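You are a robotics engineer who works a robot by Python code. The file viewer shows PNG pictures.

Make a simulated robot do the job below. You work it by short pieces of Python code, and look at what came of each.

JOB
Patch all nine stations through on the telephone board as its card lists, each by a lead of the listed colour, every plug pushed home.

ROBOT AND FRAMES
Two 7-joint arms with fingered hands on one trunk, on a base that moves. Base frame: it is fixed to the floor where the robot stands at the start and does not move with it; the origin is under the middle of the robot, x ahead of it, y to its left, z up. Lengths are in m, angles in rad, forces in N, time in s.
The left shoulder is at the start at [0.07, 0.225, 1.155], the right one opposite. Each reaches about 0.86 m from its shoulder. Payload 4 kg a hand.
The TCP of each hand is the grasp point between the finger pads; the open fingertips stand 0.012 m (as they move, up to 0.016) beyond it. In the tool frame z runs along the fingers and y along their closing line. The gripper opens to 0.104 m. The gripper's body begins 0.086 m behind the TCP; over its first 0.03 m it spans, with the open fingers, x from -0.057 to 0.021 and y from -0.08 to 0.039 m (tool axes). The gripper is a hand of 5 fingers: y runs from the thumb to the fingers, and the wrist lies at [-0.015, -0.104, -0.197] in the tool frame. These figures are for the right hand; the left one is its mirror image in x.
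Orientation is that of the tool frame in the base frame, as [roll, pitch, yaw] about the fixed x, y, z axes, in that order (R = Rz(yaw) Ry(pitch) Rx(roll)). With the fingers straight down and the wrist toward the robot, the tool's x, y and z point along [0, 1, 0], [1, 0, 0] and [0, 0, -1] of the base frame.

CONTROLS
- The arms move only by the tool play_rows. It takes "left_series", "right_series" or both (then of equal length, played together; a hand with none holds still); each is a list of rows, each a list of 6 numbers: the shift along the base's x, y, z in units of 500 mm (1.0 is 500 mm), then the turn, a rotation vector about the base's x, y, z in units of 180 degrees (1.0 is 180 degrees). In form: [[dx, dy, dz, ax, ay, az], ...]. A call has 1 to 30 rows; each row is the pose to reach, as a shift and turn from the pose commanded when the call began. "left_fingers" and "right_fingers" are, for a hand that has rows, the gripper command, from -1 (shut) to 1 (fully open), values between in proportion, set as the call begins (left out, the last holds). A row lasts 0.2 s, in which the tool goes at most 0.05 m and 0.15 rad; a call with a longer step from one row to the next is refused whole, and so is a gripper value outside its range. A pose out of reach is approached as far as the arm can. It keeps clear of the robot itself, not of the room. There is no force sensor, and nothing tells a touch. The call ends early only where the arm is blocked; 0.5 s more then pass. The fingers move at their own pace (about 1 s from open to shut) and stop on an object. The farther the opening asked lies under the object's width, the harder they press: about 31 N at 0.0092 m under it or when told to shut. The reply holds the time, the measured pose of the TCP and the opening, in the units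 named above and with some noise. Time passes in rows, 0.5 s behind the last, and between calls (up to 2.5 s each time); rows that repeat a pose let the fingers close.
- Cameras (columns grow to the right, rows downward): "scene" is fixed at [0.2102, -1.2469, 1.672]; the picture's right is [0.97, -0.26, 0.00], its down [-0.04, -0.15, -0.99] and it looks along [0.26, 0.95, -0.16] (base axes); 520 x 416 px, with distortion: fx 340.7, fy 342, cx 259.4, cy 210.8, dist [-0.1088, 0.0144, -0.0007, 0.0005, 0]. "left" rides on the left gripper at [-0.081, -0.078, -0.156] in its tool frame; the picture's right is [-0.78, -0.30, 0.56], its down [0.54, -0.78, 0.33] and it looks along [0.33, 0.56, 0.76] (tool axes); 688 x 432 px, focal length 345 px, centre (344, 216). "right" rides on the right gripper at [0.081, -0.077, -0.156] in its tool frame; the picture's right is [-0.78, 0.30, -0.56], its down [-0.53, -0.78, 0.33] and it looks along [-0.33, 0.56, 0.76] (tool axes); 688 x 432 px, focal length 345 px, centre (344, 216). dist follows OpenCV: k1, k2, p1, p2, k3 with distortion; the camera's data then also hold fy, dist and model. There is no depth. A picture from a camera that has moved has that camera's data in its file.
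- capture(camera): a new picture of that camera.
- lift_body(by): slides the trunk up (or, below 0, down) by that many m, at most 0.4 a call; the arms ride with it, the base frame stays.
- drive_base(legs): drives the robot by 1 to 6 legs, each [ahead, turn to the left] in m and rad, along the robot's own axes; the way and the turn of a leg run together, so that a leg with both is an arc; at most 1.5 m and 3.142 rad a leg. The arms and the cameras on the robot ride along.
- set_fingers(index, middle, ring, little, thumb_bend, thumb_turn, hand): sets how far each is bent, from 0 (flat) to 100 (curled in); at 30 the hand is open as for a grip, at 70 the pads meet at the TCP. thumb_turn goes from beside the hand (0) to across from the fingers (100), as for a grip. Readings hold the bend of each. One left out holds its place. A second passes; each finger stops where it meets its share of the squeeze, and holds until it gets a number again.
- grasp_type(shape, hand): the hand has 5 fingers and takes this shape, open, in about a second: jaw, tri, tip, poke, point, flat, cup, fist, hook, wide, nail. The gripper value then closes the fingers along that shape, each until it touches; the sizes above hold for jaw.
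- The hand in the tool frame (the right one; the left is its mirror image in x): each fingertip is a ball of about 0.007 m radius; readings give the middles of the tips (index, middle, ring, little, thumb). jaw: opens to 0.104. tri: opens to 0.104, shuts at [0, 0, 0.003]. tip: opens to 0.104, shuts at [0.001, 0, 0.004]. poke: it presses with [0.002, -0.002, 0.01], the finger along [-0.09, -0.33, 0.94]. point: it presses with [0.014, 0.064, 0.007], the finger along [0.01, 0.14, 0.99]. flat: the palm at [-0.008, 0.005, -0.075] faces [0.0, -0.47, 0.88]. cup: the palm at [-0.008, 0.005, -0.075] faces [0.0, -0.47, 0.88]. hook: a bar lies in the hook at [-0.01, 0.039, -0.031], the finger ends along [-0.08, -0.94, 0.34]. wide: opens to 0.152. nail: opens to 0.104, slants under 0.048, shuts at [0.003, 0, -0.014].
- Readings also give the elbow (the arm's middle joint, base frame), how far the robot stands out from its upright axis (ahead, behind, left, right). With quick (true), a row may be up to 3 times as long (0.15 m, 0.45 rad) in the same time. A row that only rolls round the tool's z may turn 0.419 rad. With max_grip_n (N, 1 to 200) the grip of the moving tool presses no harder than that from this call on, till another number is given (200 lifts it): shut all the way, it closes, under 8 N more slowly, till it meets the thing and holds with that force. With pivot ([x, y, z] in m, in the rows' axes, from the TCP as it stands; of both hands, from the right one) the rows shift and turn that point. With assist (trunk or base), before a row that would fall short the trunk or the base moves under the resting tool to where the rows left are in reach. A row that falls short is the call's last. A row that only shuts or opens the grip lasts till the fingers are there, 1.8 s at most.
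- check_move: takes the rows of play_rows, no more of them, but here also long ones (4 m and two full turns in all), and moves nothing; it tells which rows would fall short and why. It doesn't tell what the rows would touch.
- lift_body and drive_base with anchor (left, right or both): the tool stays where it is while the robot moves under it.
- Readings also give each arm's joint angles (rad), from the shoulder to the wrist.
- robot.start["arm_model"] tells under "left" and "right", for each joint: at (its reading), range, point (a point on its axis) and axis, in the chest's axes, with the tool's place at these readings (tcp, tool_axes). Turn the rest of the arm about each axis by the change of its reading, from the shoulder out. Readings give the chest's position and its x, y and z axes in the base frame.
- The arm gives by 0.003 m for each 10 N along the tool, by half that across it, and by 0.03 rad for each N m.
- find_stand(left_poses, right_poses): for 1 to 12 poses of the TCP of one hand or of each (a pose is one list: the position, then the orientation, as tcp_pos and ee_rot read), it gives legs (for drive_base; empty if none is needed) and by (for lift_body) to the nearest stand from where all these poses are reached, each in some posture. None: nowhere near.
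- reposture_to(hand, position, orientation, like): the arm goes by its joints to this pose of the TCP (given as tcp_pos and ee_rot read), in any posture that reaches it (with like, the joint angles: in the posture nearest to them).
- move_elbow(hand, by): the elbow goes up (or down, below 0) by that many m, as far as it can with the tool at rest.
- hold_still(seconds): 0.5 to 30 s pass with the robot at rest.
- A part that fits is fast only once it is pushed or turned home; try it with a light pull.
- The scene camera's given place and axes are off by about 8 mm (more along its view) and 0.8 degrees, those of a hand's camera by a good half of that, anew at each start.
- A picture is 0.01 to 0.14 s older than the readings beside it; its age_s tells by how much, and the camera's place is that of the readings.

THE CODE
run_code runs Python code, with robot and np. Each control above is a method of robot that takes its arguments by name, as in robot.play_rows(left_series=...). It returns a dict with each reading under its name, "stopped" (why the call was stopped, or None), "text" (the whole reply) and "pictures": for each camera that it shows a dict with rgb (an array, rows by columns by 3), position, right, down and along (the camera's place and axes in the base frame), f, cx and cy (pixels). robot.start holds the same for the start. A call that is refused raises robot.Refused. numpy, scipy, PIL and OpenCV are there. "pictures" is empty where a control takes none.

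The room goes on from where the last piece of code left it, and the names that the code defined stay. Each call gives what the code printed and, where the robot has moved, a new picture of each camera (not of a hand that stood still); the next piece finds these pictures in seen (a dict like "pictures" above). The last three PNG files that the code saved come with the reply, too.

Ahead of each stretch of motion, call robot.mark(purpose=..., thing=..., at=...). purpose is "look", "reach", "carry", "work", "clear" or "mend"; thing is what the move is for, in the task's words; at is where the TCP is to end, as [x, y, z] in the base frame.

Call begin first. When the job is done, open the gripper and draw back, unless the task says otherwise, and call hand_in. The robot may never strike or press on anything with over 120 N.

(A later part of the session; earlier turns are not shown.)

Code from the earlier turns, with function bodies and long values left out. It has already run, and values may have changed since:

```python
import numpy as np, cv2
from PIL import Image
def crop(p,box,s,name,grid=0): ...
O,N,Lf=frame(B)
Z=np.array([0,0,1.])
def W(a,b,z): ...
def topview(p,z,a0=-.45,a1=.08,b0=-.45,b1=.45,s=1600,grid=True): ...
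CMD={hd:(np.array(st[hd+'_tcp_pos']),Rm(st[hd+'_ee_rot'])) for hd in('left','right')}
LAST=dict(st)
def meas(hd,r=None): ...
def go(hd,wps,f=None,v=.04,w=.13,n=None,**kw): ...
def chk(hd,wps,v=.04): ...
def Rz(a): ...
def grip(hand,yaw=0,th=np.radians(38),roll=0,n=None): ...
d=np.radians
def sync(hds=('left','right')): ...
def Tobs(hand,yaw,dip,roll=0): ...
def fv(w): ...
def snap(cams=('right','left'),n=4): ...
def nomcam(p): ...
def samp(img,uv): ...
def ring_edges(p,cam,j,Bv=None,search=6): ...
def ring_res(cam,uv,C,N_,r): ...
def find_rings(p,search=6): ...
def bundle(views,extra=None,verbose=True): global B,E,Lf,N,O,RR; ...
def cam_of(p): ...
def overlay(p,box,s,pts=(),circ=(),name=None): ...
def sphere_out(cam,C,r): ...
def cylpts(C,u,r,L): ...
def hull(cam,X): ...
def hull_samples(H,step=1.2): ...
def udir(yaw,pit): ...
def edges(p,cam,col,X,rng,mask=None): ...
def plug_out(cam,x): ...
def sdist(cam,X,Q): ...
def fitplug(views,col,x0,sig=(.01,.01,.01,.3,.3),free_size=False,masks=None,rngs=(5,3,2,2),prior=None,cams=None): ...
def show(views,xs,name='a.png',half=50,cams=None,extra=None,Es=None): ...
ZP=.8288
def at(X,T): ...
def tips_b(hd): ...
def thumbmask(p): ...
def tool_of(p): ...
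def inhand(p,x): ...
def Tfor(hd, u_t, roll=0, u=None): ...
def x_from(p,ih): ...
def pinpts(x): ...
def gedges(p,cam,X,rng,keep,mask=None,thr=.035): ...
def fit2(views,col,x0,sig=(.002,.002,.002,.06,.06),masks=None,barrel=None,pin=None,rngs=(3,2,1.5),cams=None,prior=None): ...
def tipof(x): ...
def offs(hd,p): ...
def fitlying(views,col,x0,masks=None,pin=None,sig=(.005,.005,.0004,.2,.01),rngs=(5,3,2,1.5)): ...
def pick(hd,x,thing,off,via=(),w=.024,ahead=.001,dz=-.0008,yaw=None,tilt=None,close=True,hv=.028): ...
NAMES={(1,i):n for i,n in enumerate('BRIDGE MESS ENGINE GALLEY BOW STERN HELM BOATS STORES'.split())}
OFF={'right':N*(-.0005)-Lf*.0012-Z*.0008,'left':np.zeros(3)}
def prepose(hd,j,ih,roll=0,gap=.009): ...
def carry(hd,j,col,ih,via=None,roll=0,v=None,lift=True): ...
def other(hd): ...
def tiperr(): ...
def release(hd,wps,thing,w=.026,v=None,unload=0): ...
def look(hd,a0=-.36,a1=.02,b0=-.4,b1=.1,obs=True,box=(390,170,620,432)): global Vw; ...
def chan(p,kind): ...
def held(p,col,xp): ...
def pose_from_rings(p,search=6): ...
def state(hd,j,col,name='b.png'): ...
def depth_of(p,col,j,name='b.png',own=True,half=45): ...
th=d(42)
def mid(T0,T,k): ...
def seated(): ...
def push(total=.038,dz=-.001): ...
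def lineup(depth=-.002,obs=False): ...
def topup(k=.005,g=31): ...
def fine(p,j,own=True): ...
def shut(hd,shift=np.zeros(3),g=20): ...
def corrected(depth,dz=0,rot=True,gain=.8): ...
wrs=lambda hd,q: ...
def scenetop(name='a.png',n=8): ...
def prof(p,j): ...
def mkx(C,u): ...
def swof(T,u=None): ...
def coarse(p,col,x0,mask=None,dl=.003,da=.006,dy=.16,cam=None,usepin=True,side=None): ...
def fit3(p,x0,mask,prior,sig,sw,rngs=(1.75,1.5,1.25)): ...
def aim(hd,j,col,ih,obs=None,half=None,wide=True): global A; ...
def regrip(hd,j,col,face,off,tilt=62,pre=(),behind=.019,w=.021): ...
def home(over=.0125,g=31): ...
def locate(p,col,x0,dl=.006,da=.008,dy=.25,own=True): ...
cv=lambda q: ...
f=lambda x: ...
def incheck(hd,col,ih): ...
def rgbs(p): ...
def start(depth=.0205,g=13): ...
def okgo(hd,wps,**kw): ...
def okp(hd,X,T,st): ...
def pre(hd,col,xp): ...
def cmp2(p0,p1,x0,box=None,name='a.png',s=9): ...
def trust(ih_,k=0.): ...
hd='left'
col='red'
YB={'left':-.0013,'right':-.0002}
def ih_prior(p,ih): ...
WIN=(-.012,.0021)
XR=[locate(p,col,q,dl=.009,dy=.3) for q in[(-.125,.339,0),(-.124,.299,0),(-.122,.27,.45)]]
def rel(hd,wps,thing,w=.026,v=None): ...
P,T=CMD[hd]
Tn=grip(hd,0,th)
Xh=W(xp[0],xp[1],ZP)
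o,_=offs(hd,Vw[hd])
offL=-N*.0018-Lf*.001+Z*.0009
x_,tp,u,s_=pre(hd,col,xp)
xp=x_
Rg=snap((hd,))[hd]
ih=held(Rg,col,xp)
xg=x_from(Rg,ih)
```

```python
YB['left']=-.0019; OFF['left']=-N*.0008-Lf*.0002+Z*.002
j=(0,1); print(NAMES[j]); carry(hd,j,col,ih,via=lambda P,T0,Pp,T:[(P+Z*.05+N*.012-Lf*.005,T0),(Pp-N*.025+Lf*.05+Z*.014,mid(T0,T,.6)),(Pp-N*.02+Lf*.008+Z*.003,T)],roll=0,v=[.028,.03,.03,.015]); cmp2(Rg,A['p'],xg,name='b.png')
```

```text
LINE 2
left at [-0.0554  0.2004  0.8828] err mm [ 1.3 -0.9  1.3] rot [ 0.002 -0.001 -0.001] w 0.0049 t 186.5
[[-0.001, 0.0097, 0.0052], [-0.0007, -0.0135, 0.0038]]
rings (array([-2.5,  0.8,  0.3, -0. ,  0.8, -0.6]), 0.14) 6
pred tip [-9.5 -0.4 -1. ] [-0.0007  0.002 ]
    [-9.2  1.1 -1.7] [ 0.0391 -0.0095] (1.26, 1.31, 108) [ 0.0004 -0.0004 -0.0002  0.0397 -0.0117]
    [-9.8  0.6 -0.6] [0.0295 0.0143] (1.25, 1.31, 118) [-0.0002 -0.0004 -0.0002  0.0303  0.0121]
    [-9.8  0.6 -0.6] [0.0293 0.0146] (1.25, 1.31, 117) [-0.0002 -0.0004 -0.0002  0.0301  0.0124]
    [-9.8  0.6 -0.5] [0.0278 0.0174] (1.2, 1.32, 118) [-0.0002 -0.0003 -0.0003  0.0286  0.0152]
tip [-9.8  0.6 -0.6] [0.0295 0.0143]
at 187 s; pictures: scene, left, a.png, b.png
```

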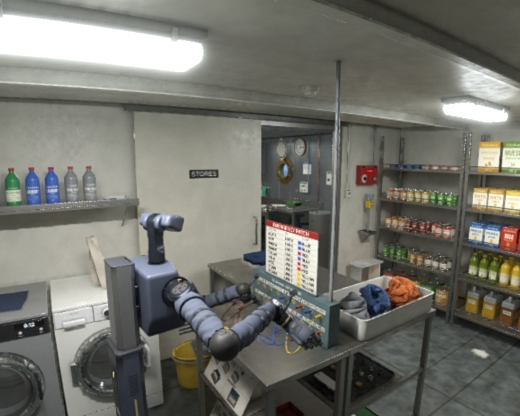

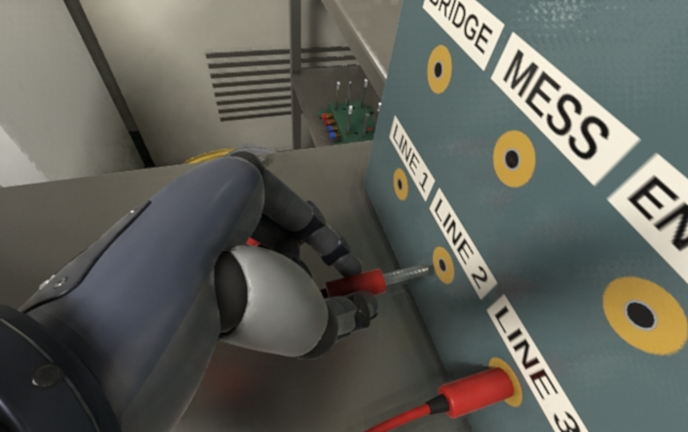

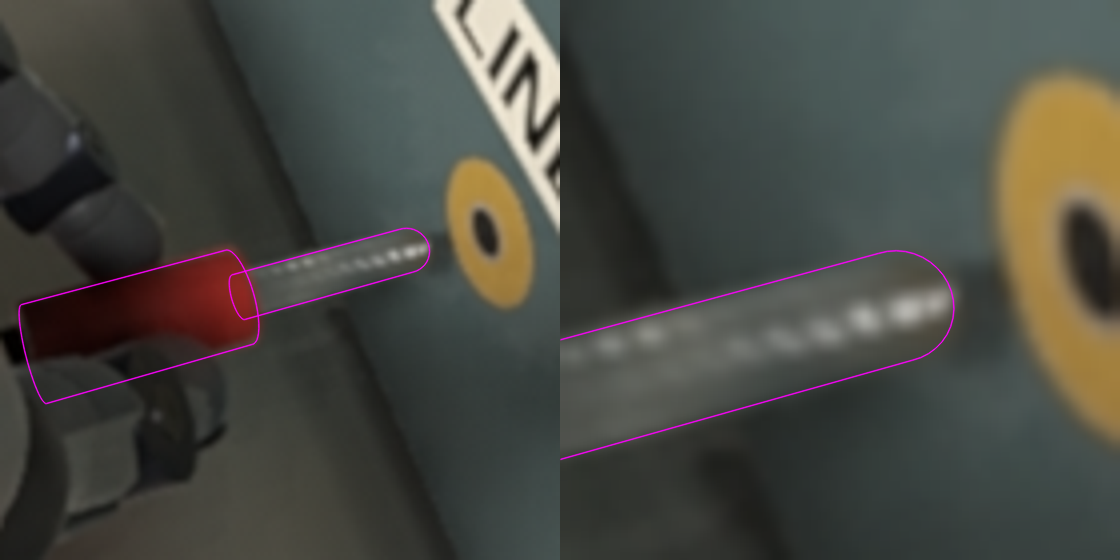

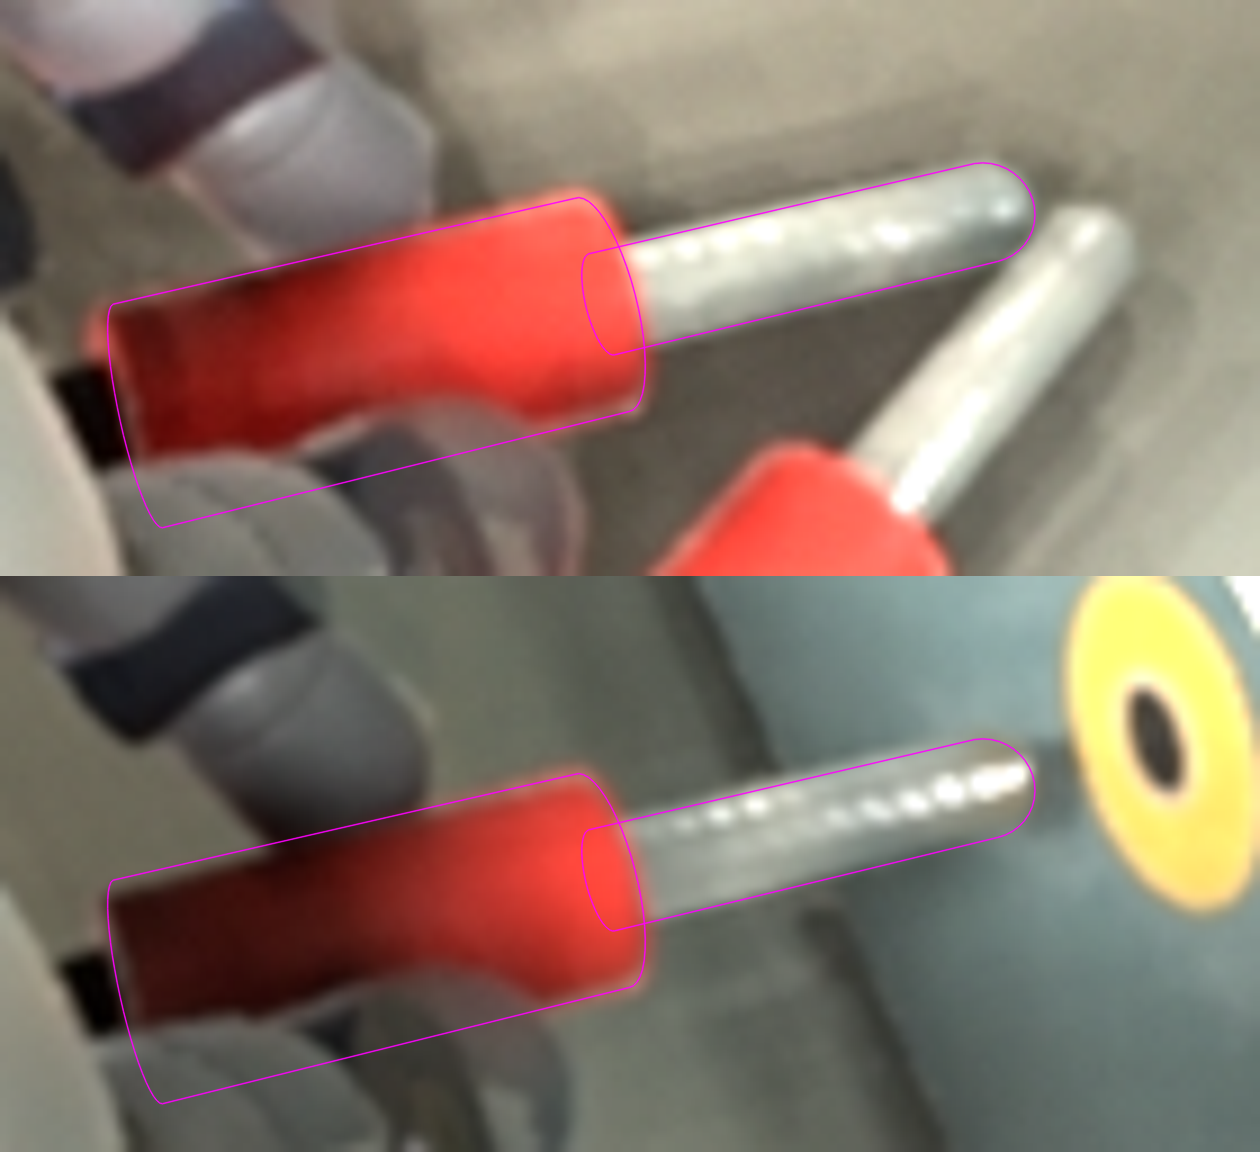

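```python
def feed(tilt=62,off=None,lim=2.2):
    global WIN
    lineup()
    if np.linalg.norm(tiperr()[1:])>lim: print('not centred'); return False
    WIN=(-.021,-.006); fc=start()/1e3
    if not -.018<fc<-.009: print('not half in'); return False
    h_=A['hd']; P,T=CMD[h_]; regrip(h_,A['j'],A['col'],fc,off,pre=[(P-N*.002,T)],tilt=tilt); WIN=(-.012,.0021); return True
feed(62,-Lf*.0008+Z*.0015-N*.0005)
```

```text
left at [-0.0502  0.2007  0.8831] err mm [-1.4 -1.3  0.5] rot [-0.002  0.001 -0.001] w 0.0049 t 187.3
rings (array([-1.6, -0.6,  1.1,  0.4,  1.3, -0.5]), 0.16) 6
pred tip [-2.9  0.5 -0.3] [ 0.0022 -0.0008]
    [-2.5  1.  -1.2] [ 0.0134 -0.0233] (1.59, 1.19, 96) [ 0.0004 -0.      0.0002  0.0117 -0.0223]
    [-2.5  0.8 -0.8] [ 0.0079 -0.014 ] (1.58, 1.18, 95) [ 0.0005  0.      0.0001  0.006  -0.0131]
    [-2.9  0.5 -0. ] [-0.0003  0.0065] (1.58, 1.18, 103) [ 0.0001  0.0001 -0.     -0.0026  0.0072]
tip [-2.9  0.5 -0. ] [-0.0003  0.0065]
left at [-0.0276  0.2009  0.8857] err mm [-2.2 -0.7  2.8] rot [-0.003  0.002 -0.001] w 0.0069 t 188.8
[[-0.0002, 0.0086, 0.0041], [0.0001, -0.0133, 0.0031]]
rings 6 0.16 tips [[-26.8, 12.6, 1.0], [-28.1, -9.3, 1.6]] cmd-true [ 4.4 -0.1 -2.3] face [-13.2    2.43]
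left at [-0.0339  0.198   0.8824] err mm [ 0.9 -0.9  2.3] rot [-0.004 -0.001 -0.003] w 0.0208 t 189.9
regrip rings 6 tips [[-32.1, 19.8, -1.9], [-32.9, -16.6, -1.2]] face (-13.4, 2.39)
at 190 s; pictures: scene, left, a.png, b.png, c.png
```

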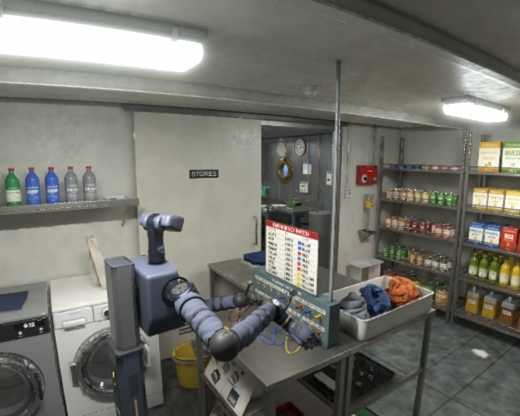

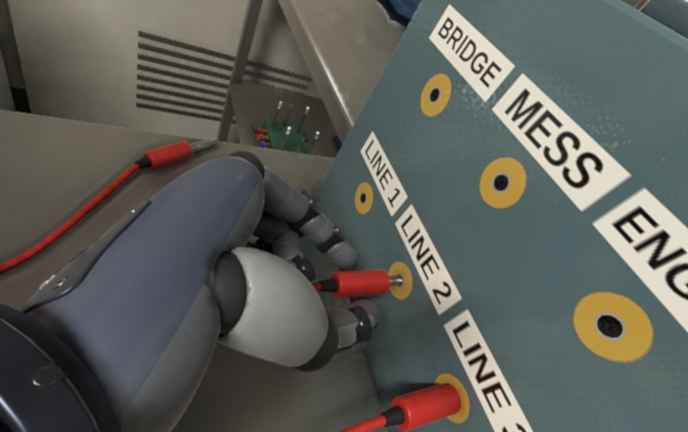

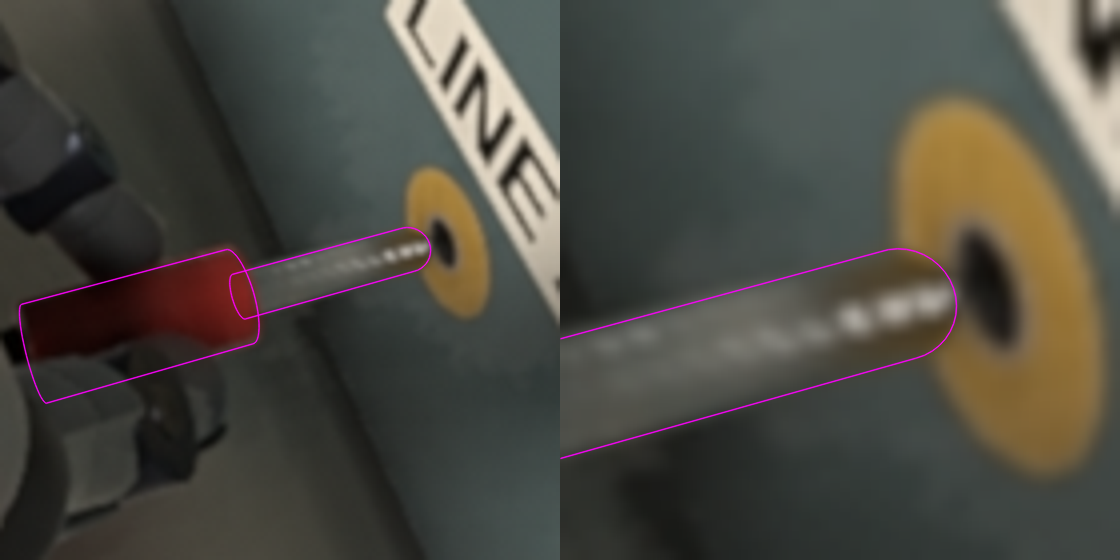

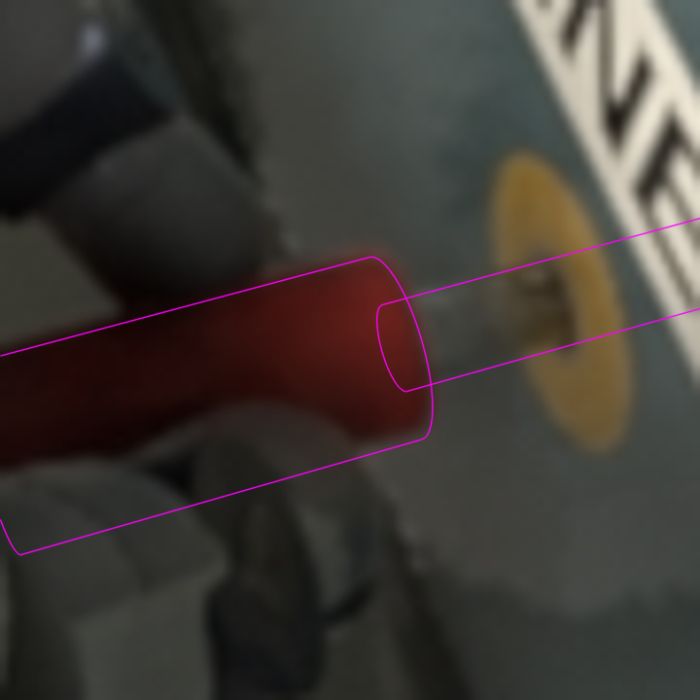

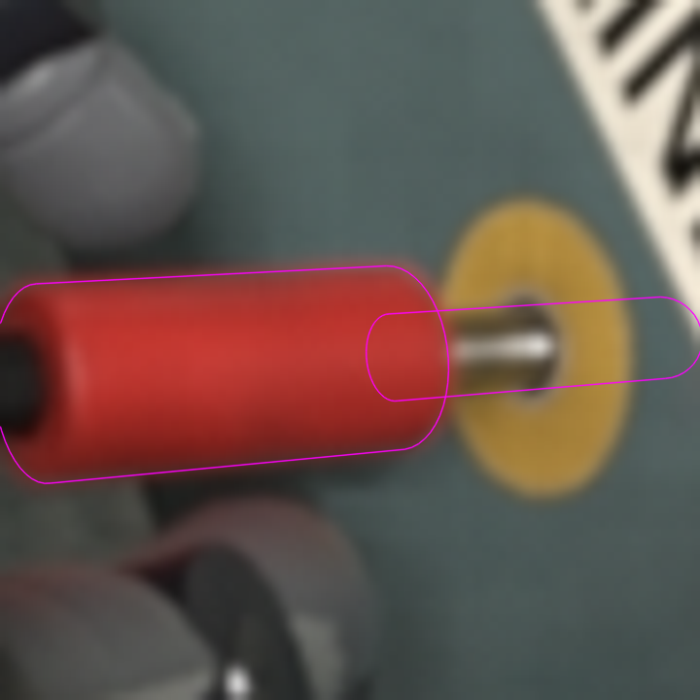

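```python
A['tp']=A['tp']+[0,-.0016,0]; home()
p=A['pin']; Image.fromarray(topview(cam_of(p),ZP,a0=-.26,a1=.0,b0=.18,b1=.42,s=3000)).save('c.png')
```

```text
left at [-0.0191  0.1985  0.8813] err mm [-9.8 -0.5  2.8] rot [-0.006  0.003  0.004] w 0.0038 t 192.7
rings 6 0.13 tips [[-16.5, 11.7, -1.2], [-20.6, -9.3, -1.5]] cmd-true [11.7  0.3 -3.5] face [-0.8   3.46]
fine (array([ -0.62, -30.77,   6.8 ,   0.12,   0.  ]), 67)
at 193 s; pictures: scene, right, left, b.png, c.png
```

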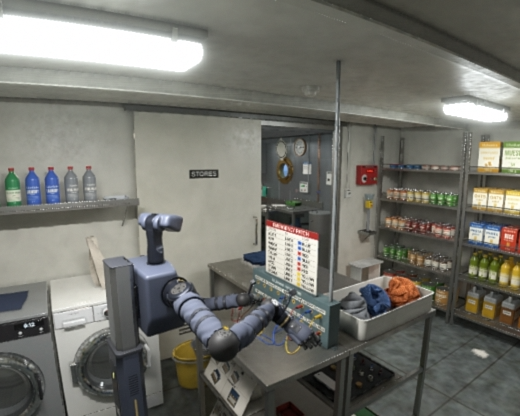

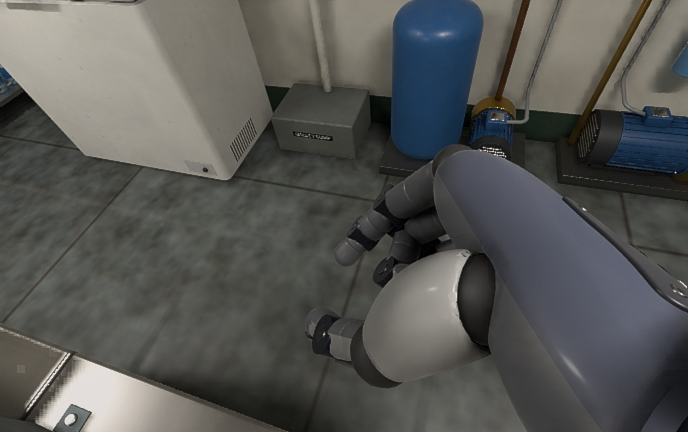

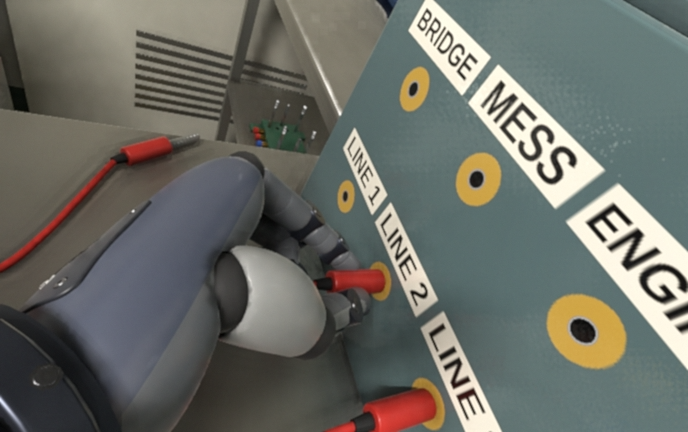

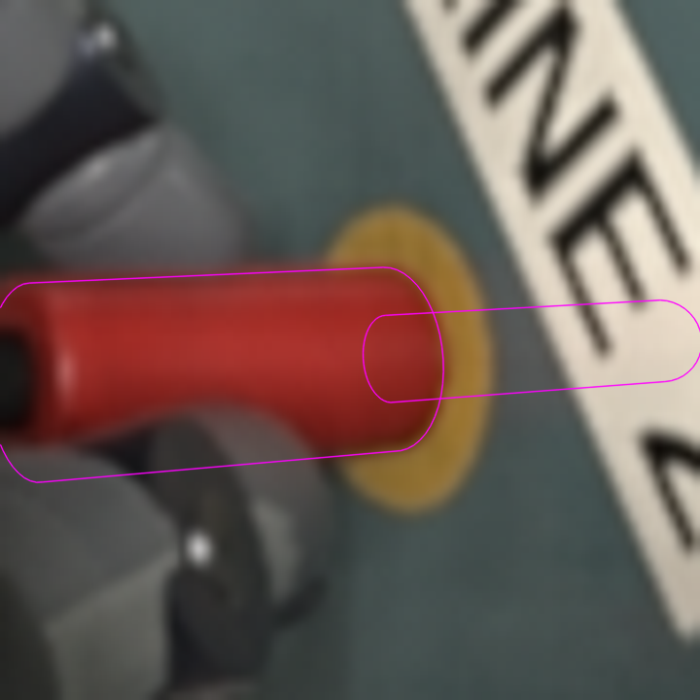

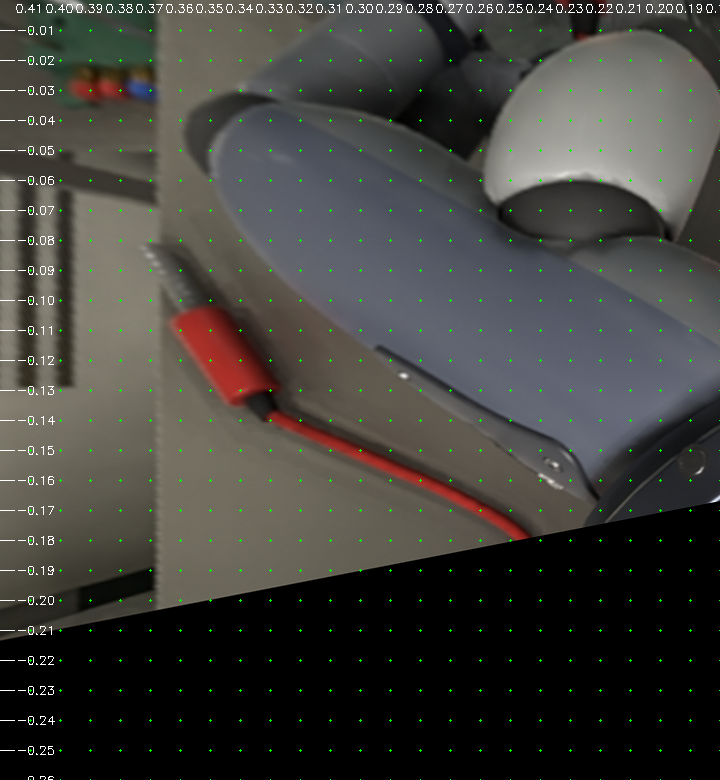

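```python
s=scenetop('a.png'); crop(s,(170,270,350,390),7,'c.png')
P,T=CMD[hd]; Tn=grip(hd,d(-85),th); u=udir(d(-85),0)
for Xh in(W(-.30,.10,ZP),W(-.341,.091,ZP)):
    wps=[(W(-.09,.2,.925),mid(T,Tn,.1)),(W(-.2,.18,.93),mid(T,Tn,.6)),at(Xh-u*.045+Z*.075,Tn),at(Xh,Tn)]
    print(chk(hd,wps)[:420])
print(LAST['chest position'])
```

```text
every row is in reach
left fingertips at the last pose, as now bent (base frame): [[0.462, 0.348, 0.83], [0.431, 0.388, 0.87], [0.421, 0.402, 0.864], [0.415, 0.414, 0.861], [0.441, 0.343, 0.83]]
left hand would fall short: row 12, 13, 14 (row 12: joint 4 at its end (1 is at the shoulder); short by 0.02 m and 0.07 rad; another posture of the arm reaches the last pose; with assist the robot looks for a place from which the rows are in reach)
left fingertips at the last pose, as now bent (base frame): [[0.426, 0.326, 0.83], [0.395, 0.367, 0.87], [0.385, 0.381, 0.864], [0.379, 0.392, 0.861], [0.405, 0.322, 0.83]
[0.0889, 0.1824, 1.1492]
at 193 s; pictures: scene, a.png, c.png
```

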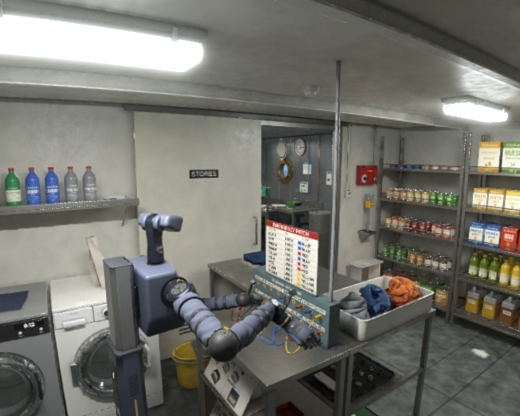

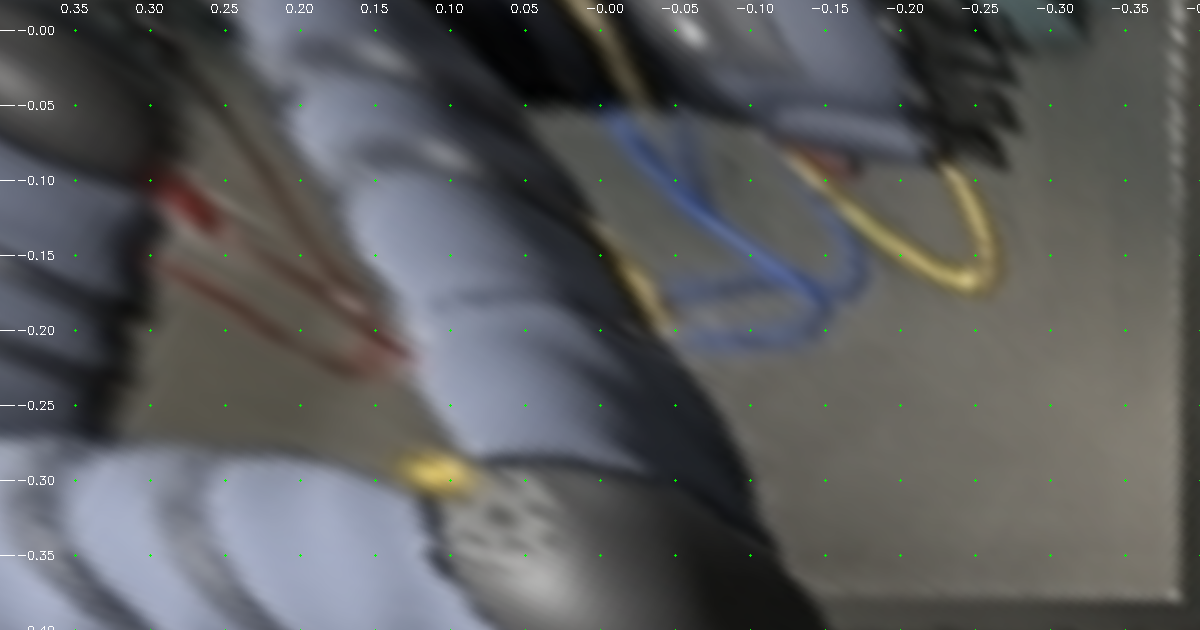

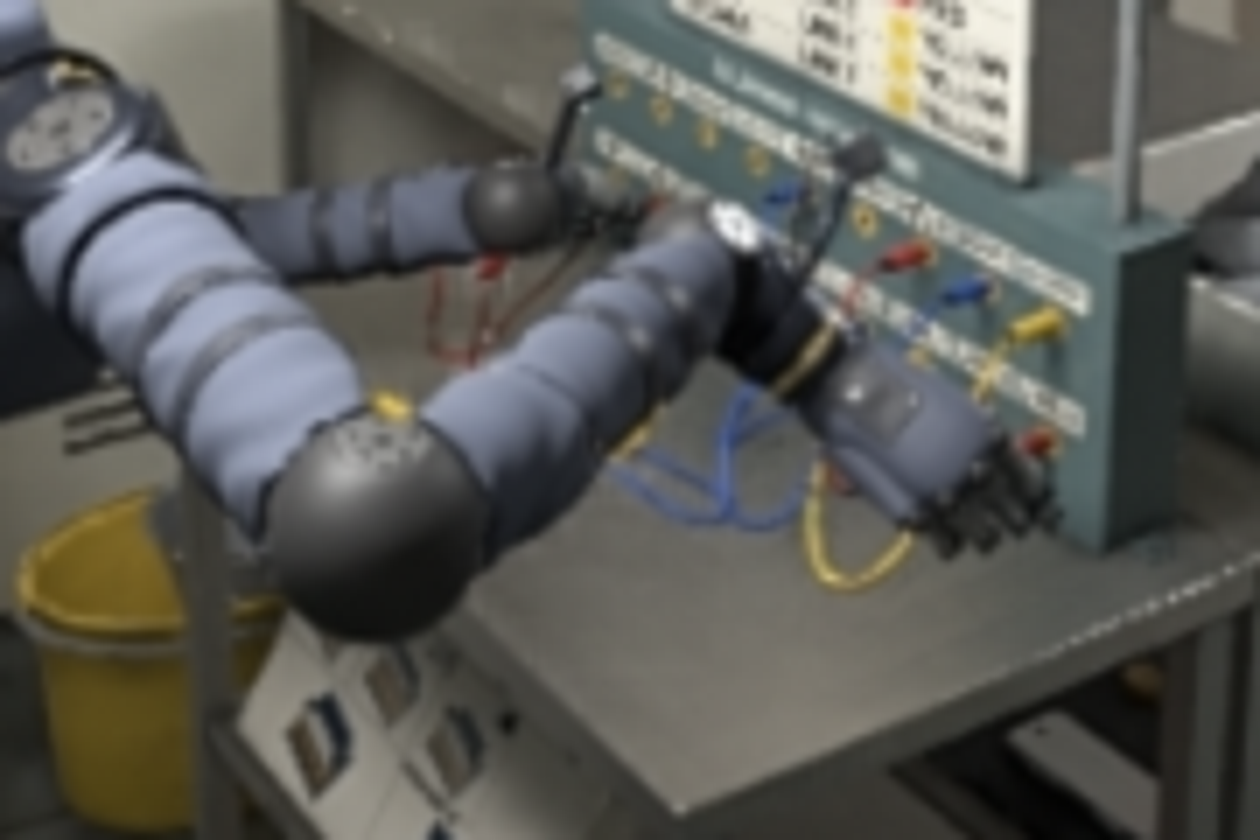

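```python
Xh=W(-.298,.10,ZP)
rel(hd,[(W(-.09,.2,.925),mid(T,Tn,.08)),(W(-.19,.18,.935),mid(T,Tn,.55)),at(Xh-u*.045+Z*.075,Tn)],'the red plug in LINE 2',w=.026,v=[.035,.04,.04])
look(hd,a0=-.4,b0=-.2,b1=.3,obs=False); s=scenetop('a.png')
```

```text
left at [-0.0207  0.1982  0.8811] err mm [-2.6 -0.8  2.1] rot [-0.003  0.     0.001] w 0.0037 t 193.3
left at [-0.3024  0.1481  0.9059] err mm [-0.8  0.9 -0.5] rot [-0.     0.     0.001] w 0.0264 t 196.9
at 197 s; pictures: scene, left, b.png, a.png
```

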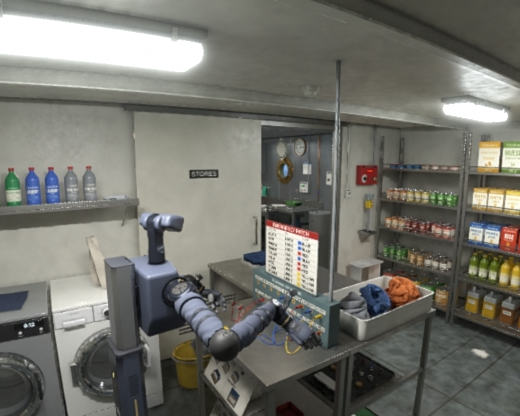

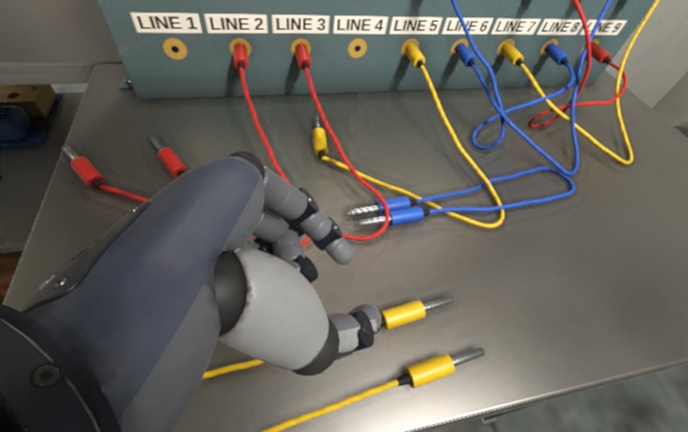

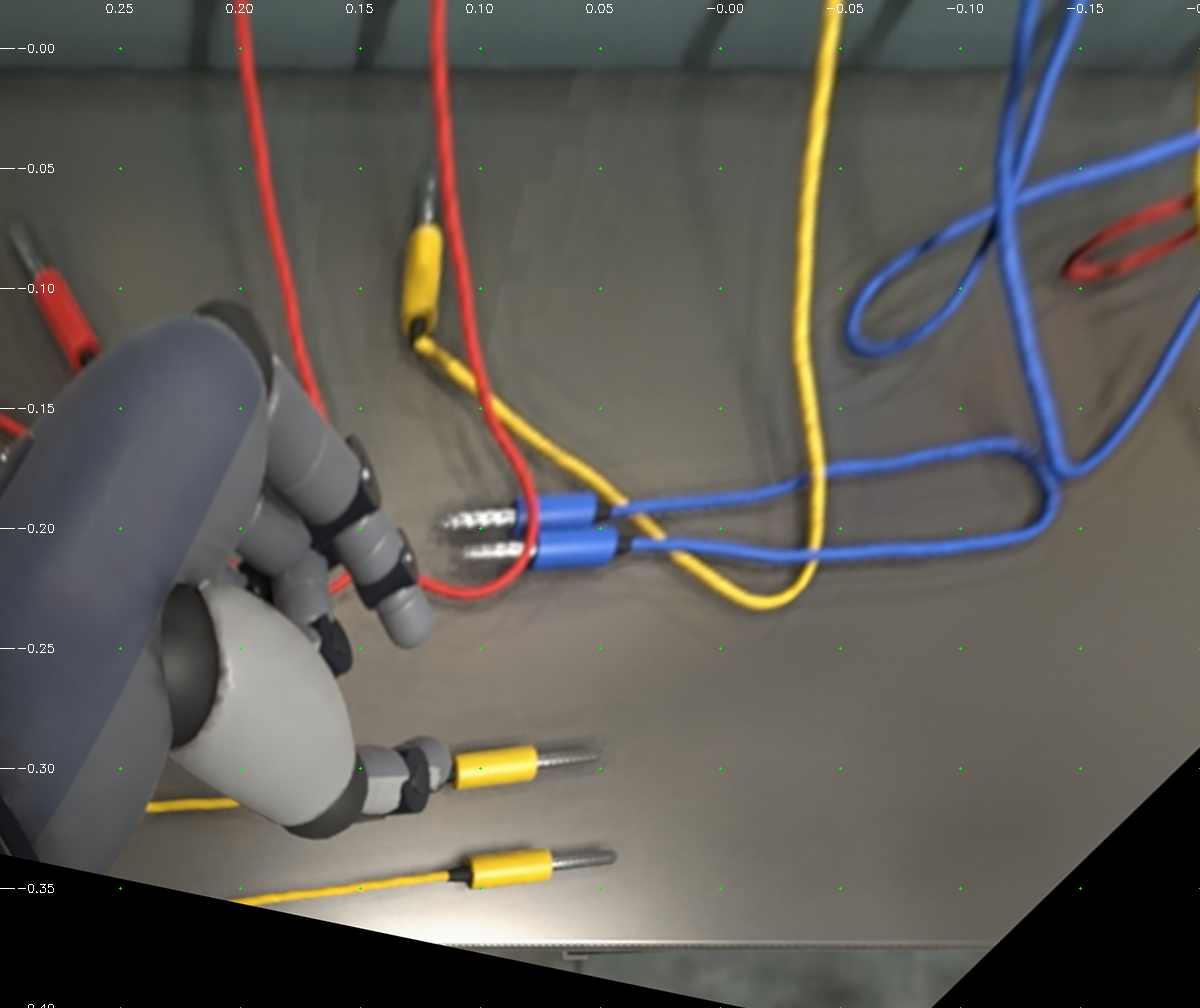

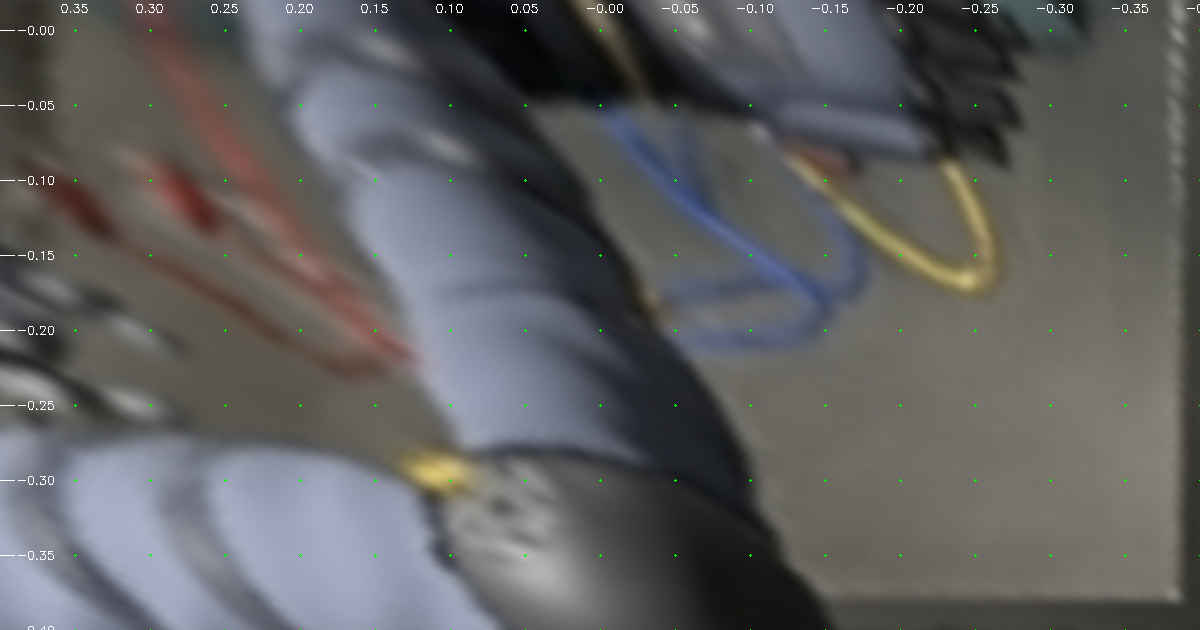

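```python
col='yellow'; p=Vw[hd]; print(list(p['rings']),p['dv'])
yc2=locate(p,col,(-.3415,.087,d(-83))); xp=locate(p,col,(-.299,.093,d(-84))); o,_=offs(hd,p); print(o@N,o@Lf,o[2])
crop(p,(290,100,620,270),5,'c.png')
```

```text
[(0, 0), (0, 1), (0, 2), (0, 3), (0, 4), (0, 5), (0, 6), (0, 7)] [ 0.0001 -0.0001 -0.0002  0.0003  0.0002 -0.0003]
lying [-0.3416  0.0876  0.8279 -1.4527 -0.0108] [(107, 45)]
lying [-0.2995  0.0941  0.8284 -1.4464 -0.0056] [(88, 29)]
-0.0006380412650345991 0.0004335512628747744 0.0005046482744957004
at 197 s; pictures: a.png, c.png
```

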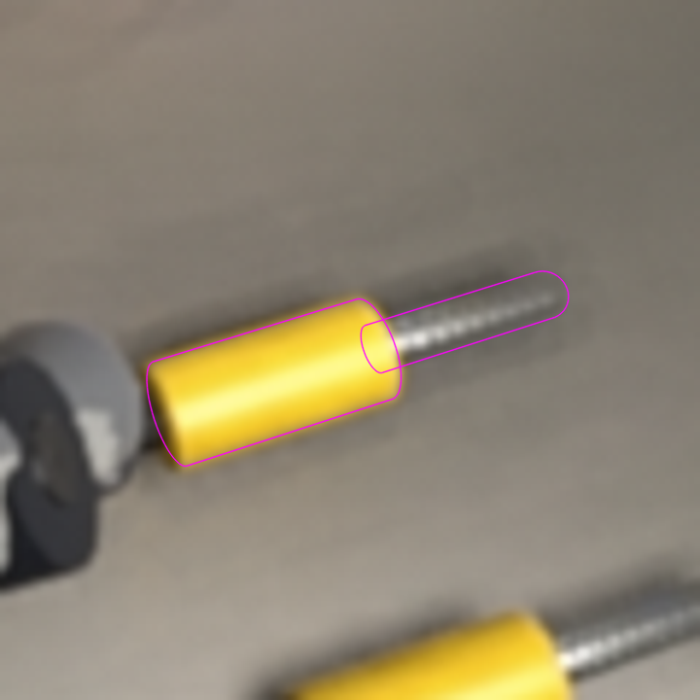

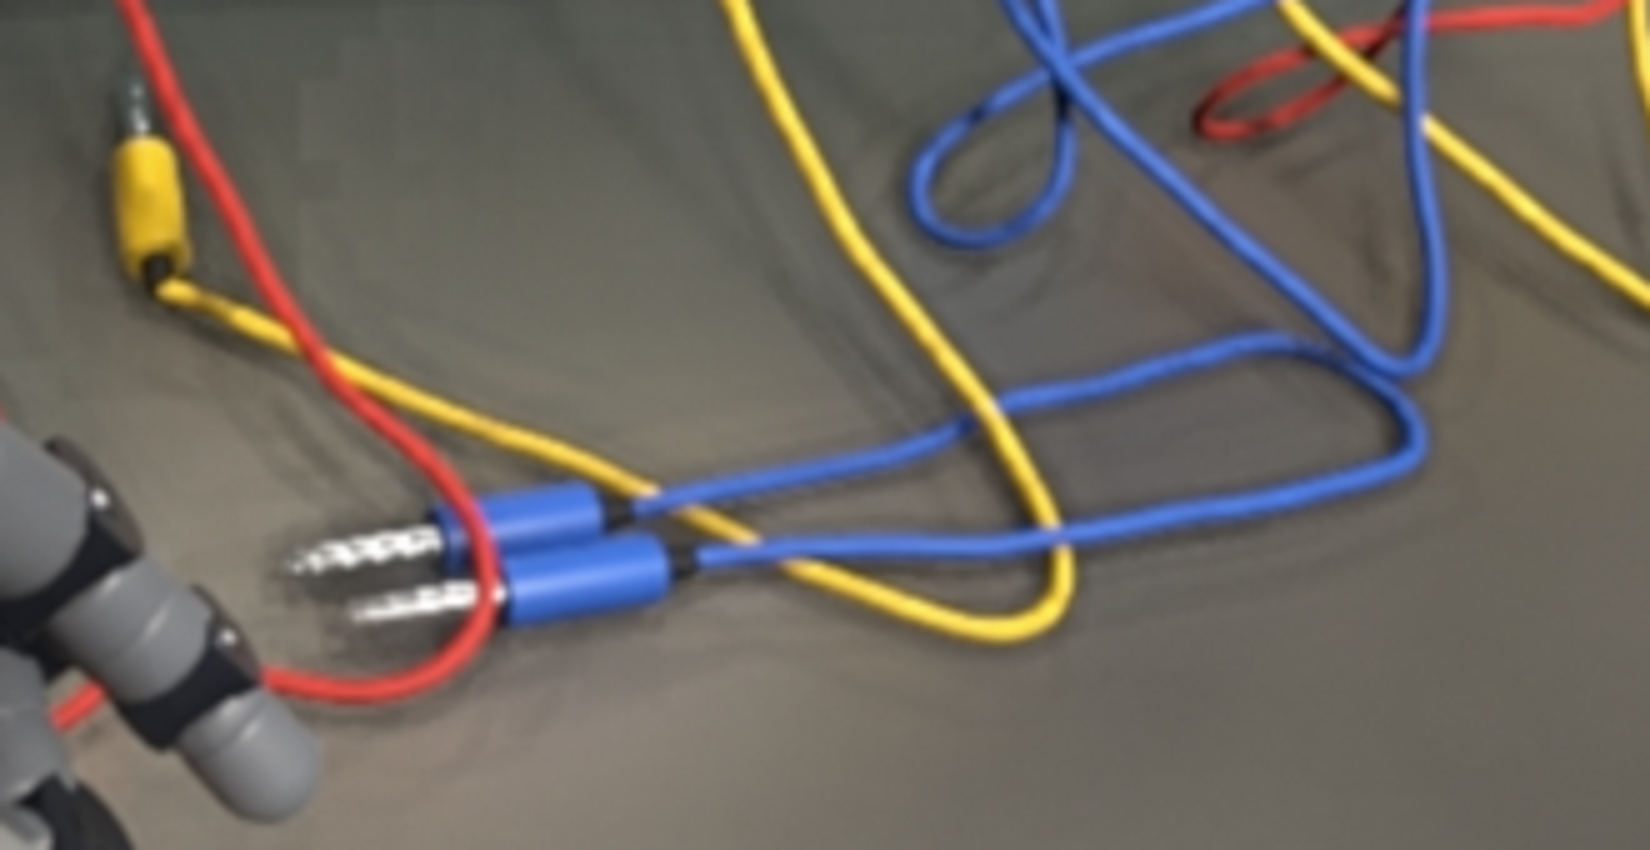

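```python
def grab(hd,col,xp,thing,off,w=.023,ahead=0,side=0.,via=(),tilt=None):
    global Rg,ih,xg
    s=np.cross(Z,udir(xp[3],0)); bias=.0018 if hd=='left' else 0.
    pick(hd,xp,thing,off-s*(bias+side),w=w,ahead=ahead,dz=-.0008,close=False,via=via,tilt=tilt)
    x_,tp,u,s_=pre(hd,col,xp)
    if abs(tp[1]-bias)>.004 or tp[2]>.0019 or abs(tp[0])>.005: print('check tips'); return False
    shut(hd,-s_*(tp[1]-bias)*.7); Rg=snap((hd,))[hd]; pose_from_rings(Rg); ih=held(Rg,col,x_); xg=x_from(Rg,ih); return True
grab(hd,col,xp,'the yellow plug for LINE 4',-N*.0008+Lf*.0004+Z*.0011)
```

```text
left at [-0.2975  0.095   0.8317] err mm [-0.8 -1.2  2.2] rot [-0.002 -0.    -0.004] w 0.0251 t 198.4
tips [[-0.2798, 0.0946, 0.8284], [-0.316, 0.091, 0.8309]]
rings 0 plug [-0.2996  0.0928  0.8287 -1.4398 -0.0062] [(71, 42)] tips(along,left,up) [[1.8, 20.4, 0.1], [0.8, -15.9, 2.6]] off [-0.  -2.2  2.7]
left at [-0.2978  0.0964  0.8309] err mm [-0.8  0.2  1.4] rot [-0.003 -0.    -0.004] w 0.0189 t 199.3
[[-0.0006, 0.0124, 0.0032], [-0.001, -0.0139, 0.0021]]
held [-0.2989  0.0936  0.8287 -1.4059 -0.0352] [(70, 13)] ih (array([ 0.0012, -0.002 ,  0.0028]), array([-0.7167,  0.0449,  0.696 ])) tips-plug (along,left,up) mm 1.4 1.2 1.4
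at 199 s; pictures: scene, left, c.png
```

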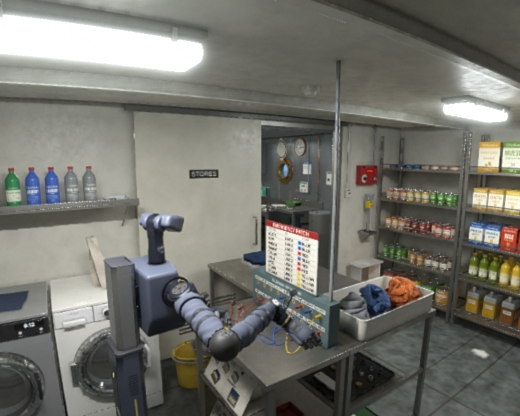

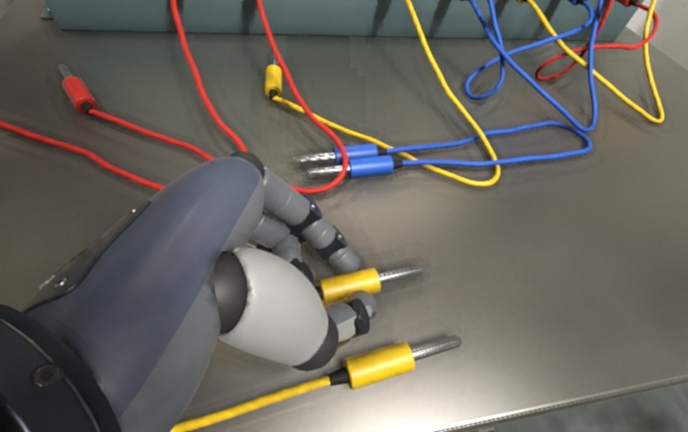

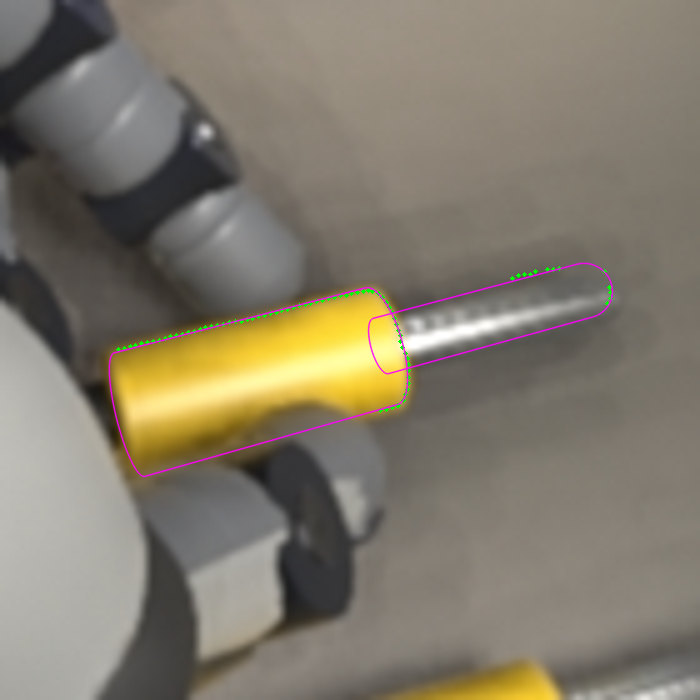

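```python
xg=np.r_[xg[:3],-1.425,0.]; ih=inhand(Rg,xg)
j=(0,3); Pp,Tp=prepose(hd,j,ih); P,T0=CMD[hd]
via=lambda P,T0,Pp,T:[(P+Z*.055+N*.015,mid(T0,T,.08)),(W(-.2,.09,.92),mid(T0,T,.55)),(W(-.11,.07,.905),mid(T0,T,.95))]
t=chk(hd,via(P,T0,Pp,Tp)+[(Pp,Tp),(Pp+N*.045,Tp)]); print(t[:300],NAMES[j]); assert t.startswith('every')
carry(hd,j,col,ih,via=via,roll=0,v=[.028,.035,.035,.02]); cmp2(Rg,A['p'],xg,name='b.png'); s=scenetop('c.png')
```

```text
every row is in reach
left fingertips at the last pose, as now bent (base frame): [[0.736, 0.419, 0.882], [0.697, 0.39, 0.919], [0.681, 0.383, 0.913], [0.67, 0.379, 0.91], [0.743, 0.394, 0.883]] LINE 4
left at [-0.0547  0.0689  0.8821] err mm [-0.4  0.8  0.1] rot [-0.001 -0.001  0.   ] w 0.0094 t 203.1
[[-0.001, 0.0104, 0.0039], [-0.0014, -0.0119, 0.003]]
rings (array([-1.6,  0. ,  0.2,  0.5,  1.2,  0.2]), 0.18) 8
pred tip [-9.6  0.7 -1.1] [-0.0014  0.0012]
    [-9.8 -0.4  1.4] [-0.0091  0.0565] (0.72, 1.42, 102) [-0.0001 -0.0008 -0.     -0.0089  0.0551]
    [-9.8  0.3 -0.4] [0.0101 0.0192] (0.54, 1.4, 89) [-0.0002 -0.0009 -0.0001  0.0111  0.0183]
    [-9.8 -1.3  3.4] [-0.0279  0.0998] (1.42, 1.41, 98) [ 0.     -0.0009  0.     -0.0286  0.0978]
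    [-9.9 -1.3  3.2] [-0.032   0.0932] (1.41, 1.44, 107) [-0.     -0.0007  0.0001 -0.0325  0.0912]
tip [-9.9 -1.3  3.2] [-0.032   0.0932]
at 206 s; pictures: scene, left, a.png, b.png, c.png
```

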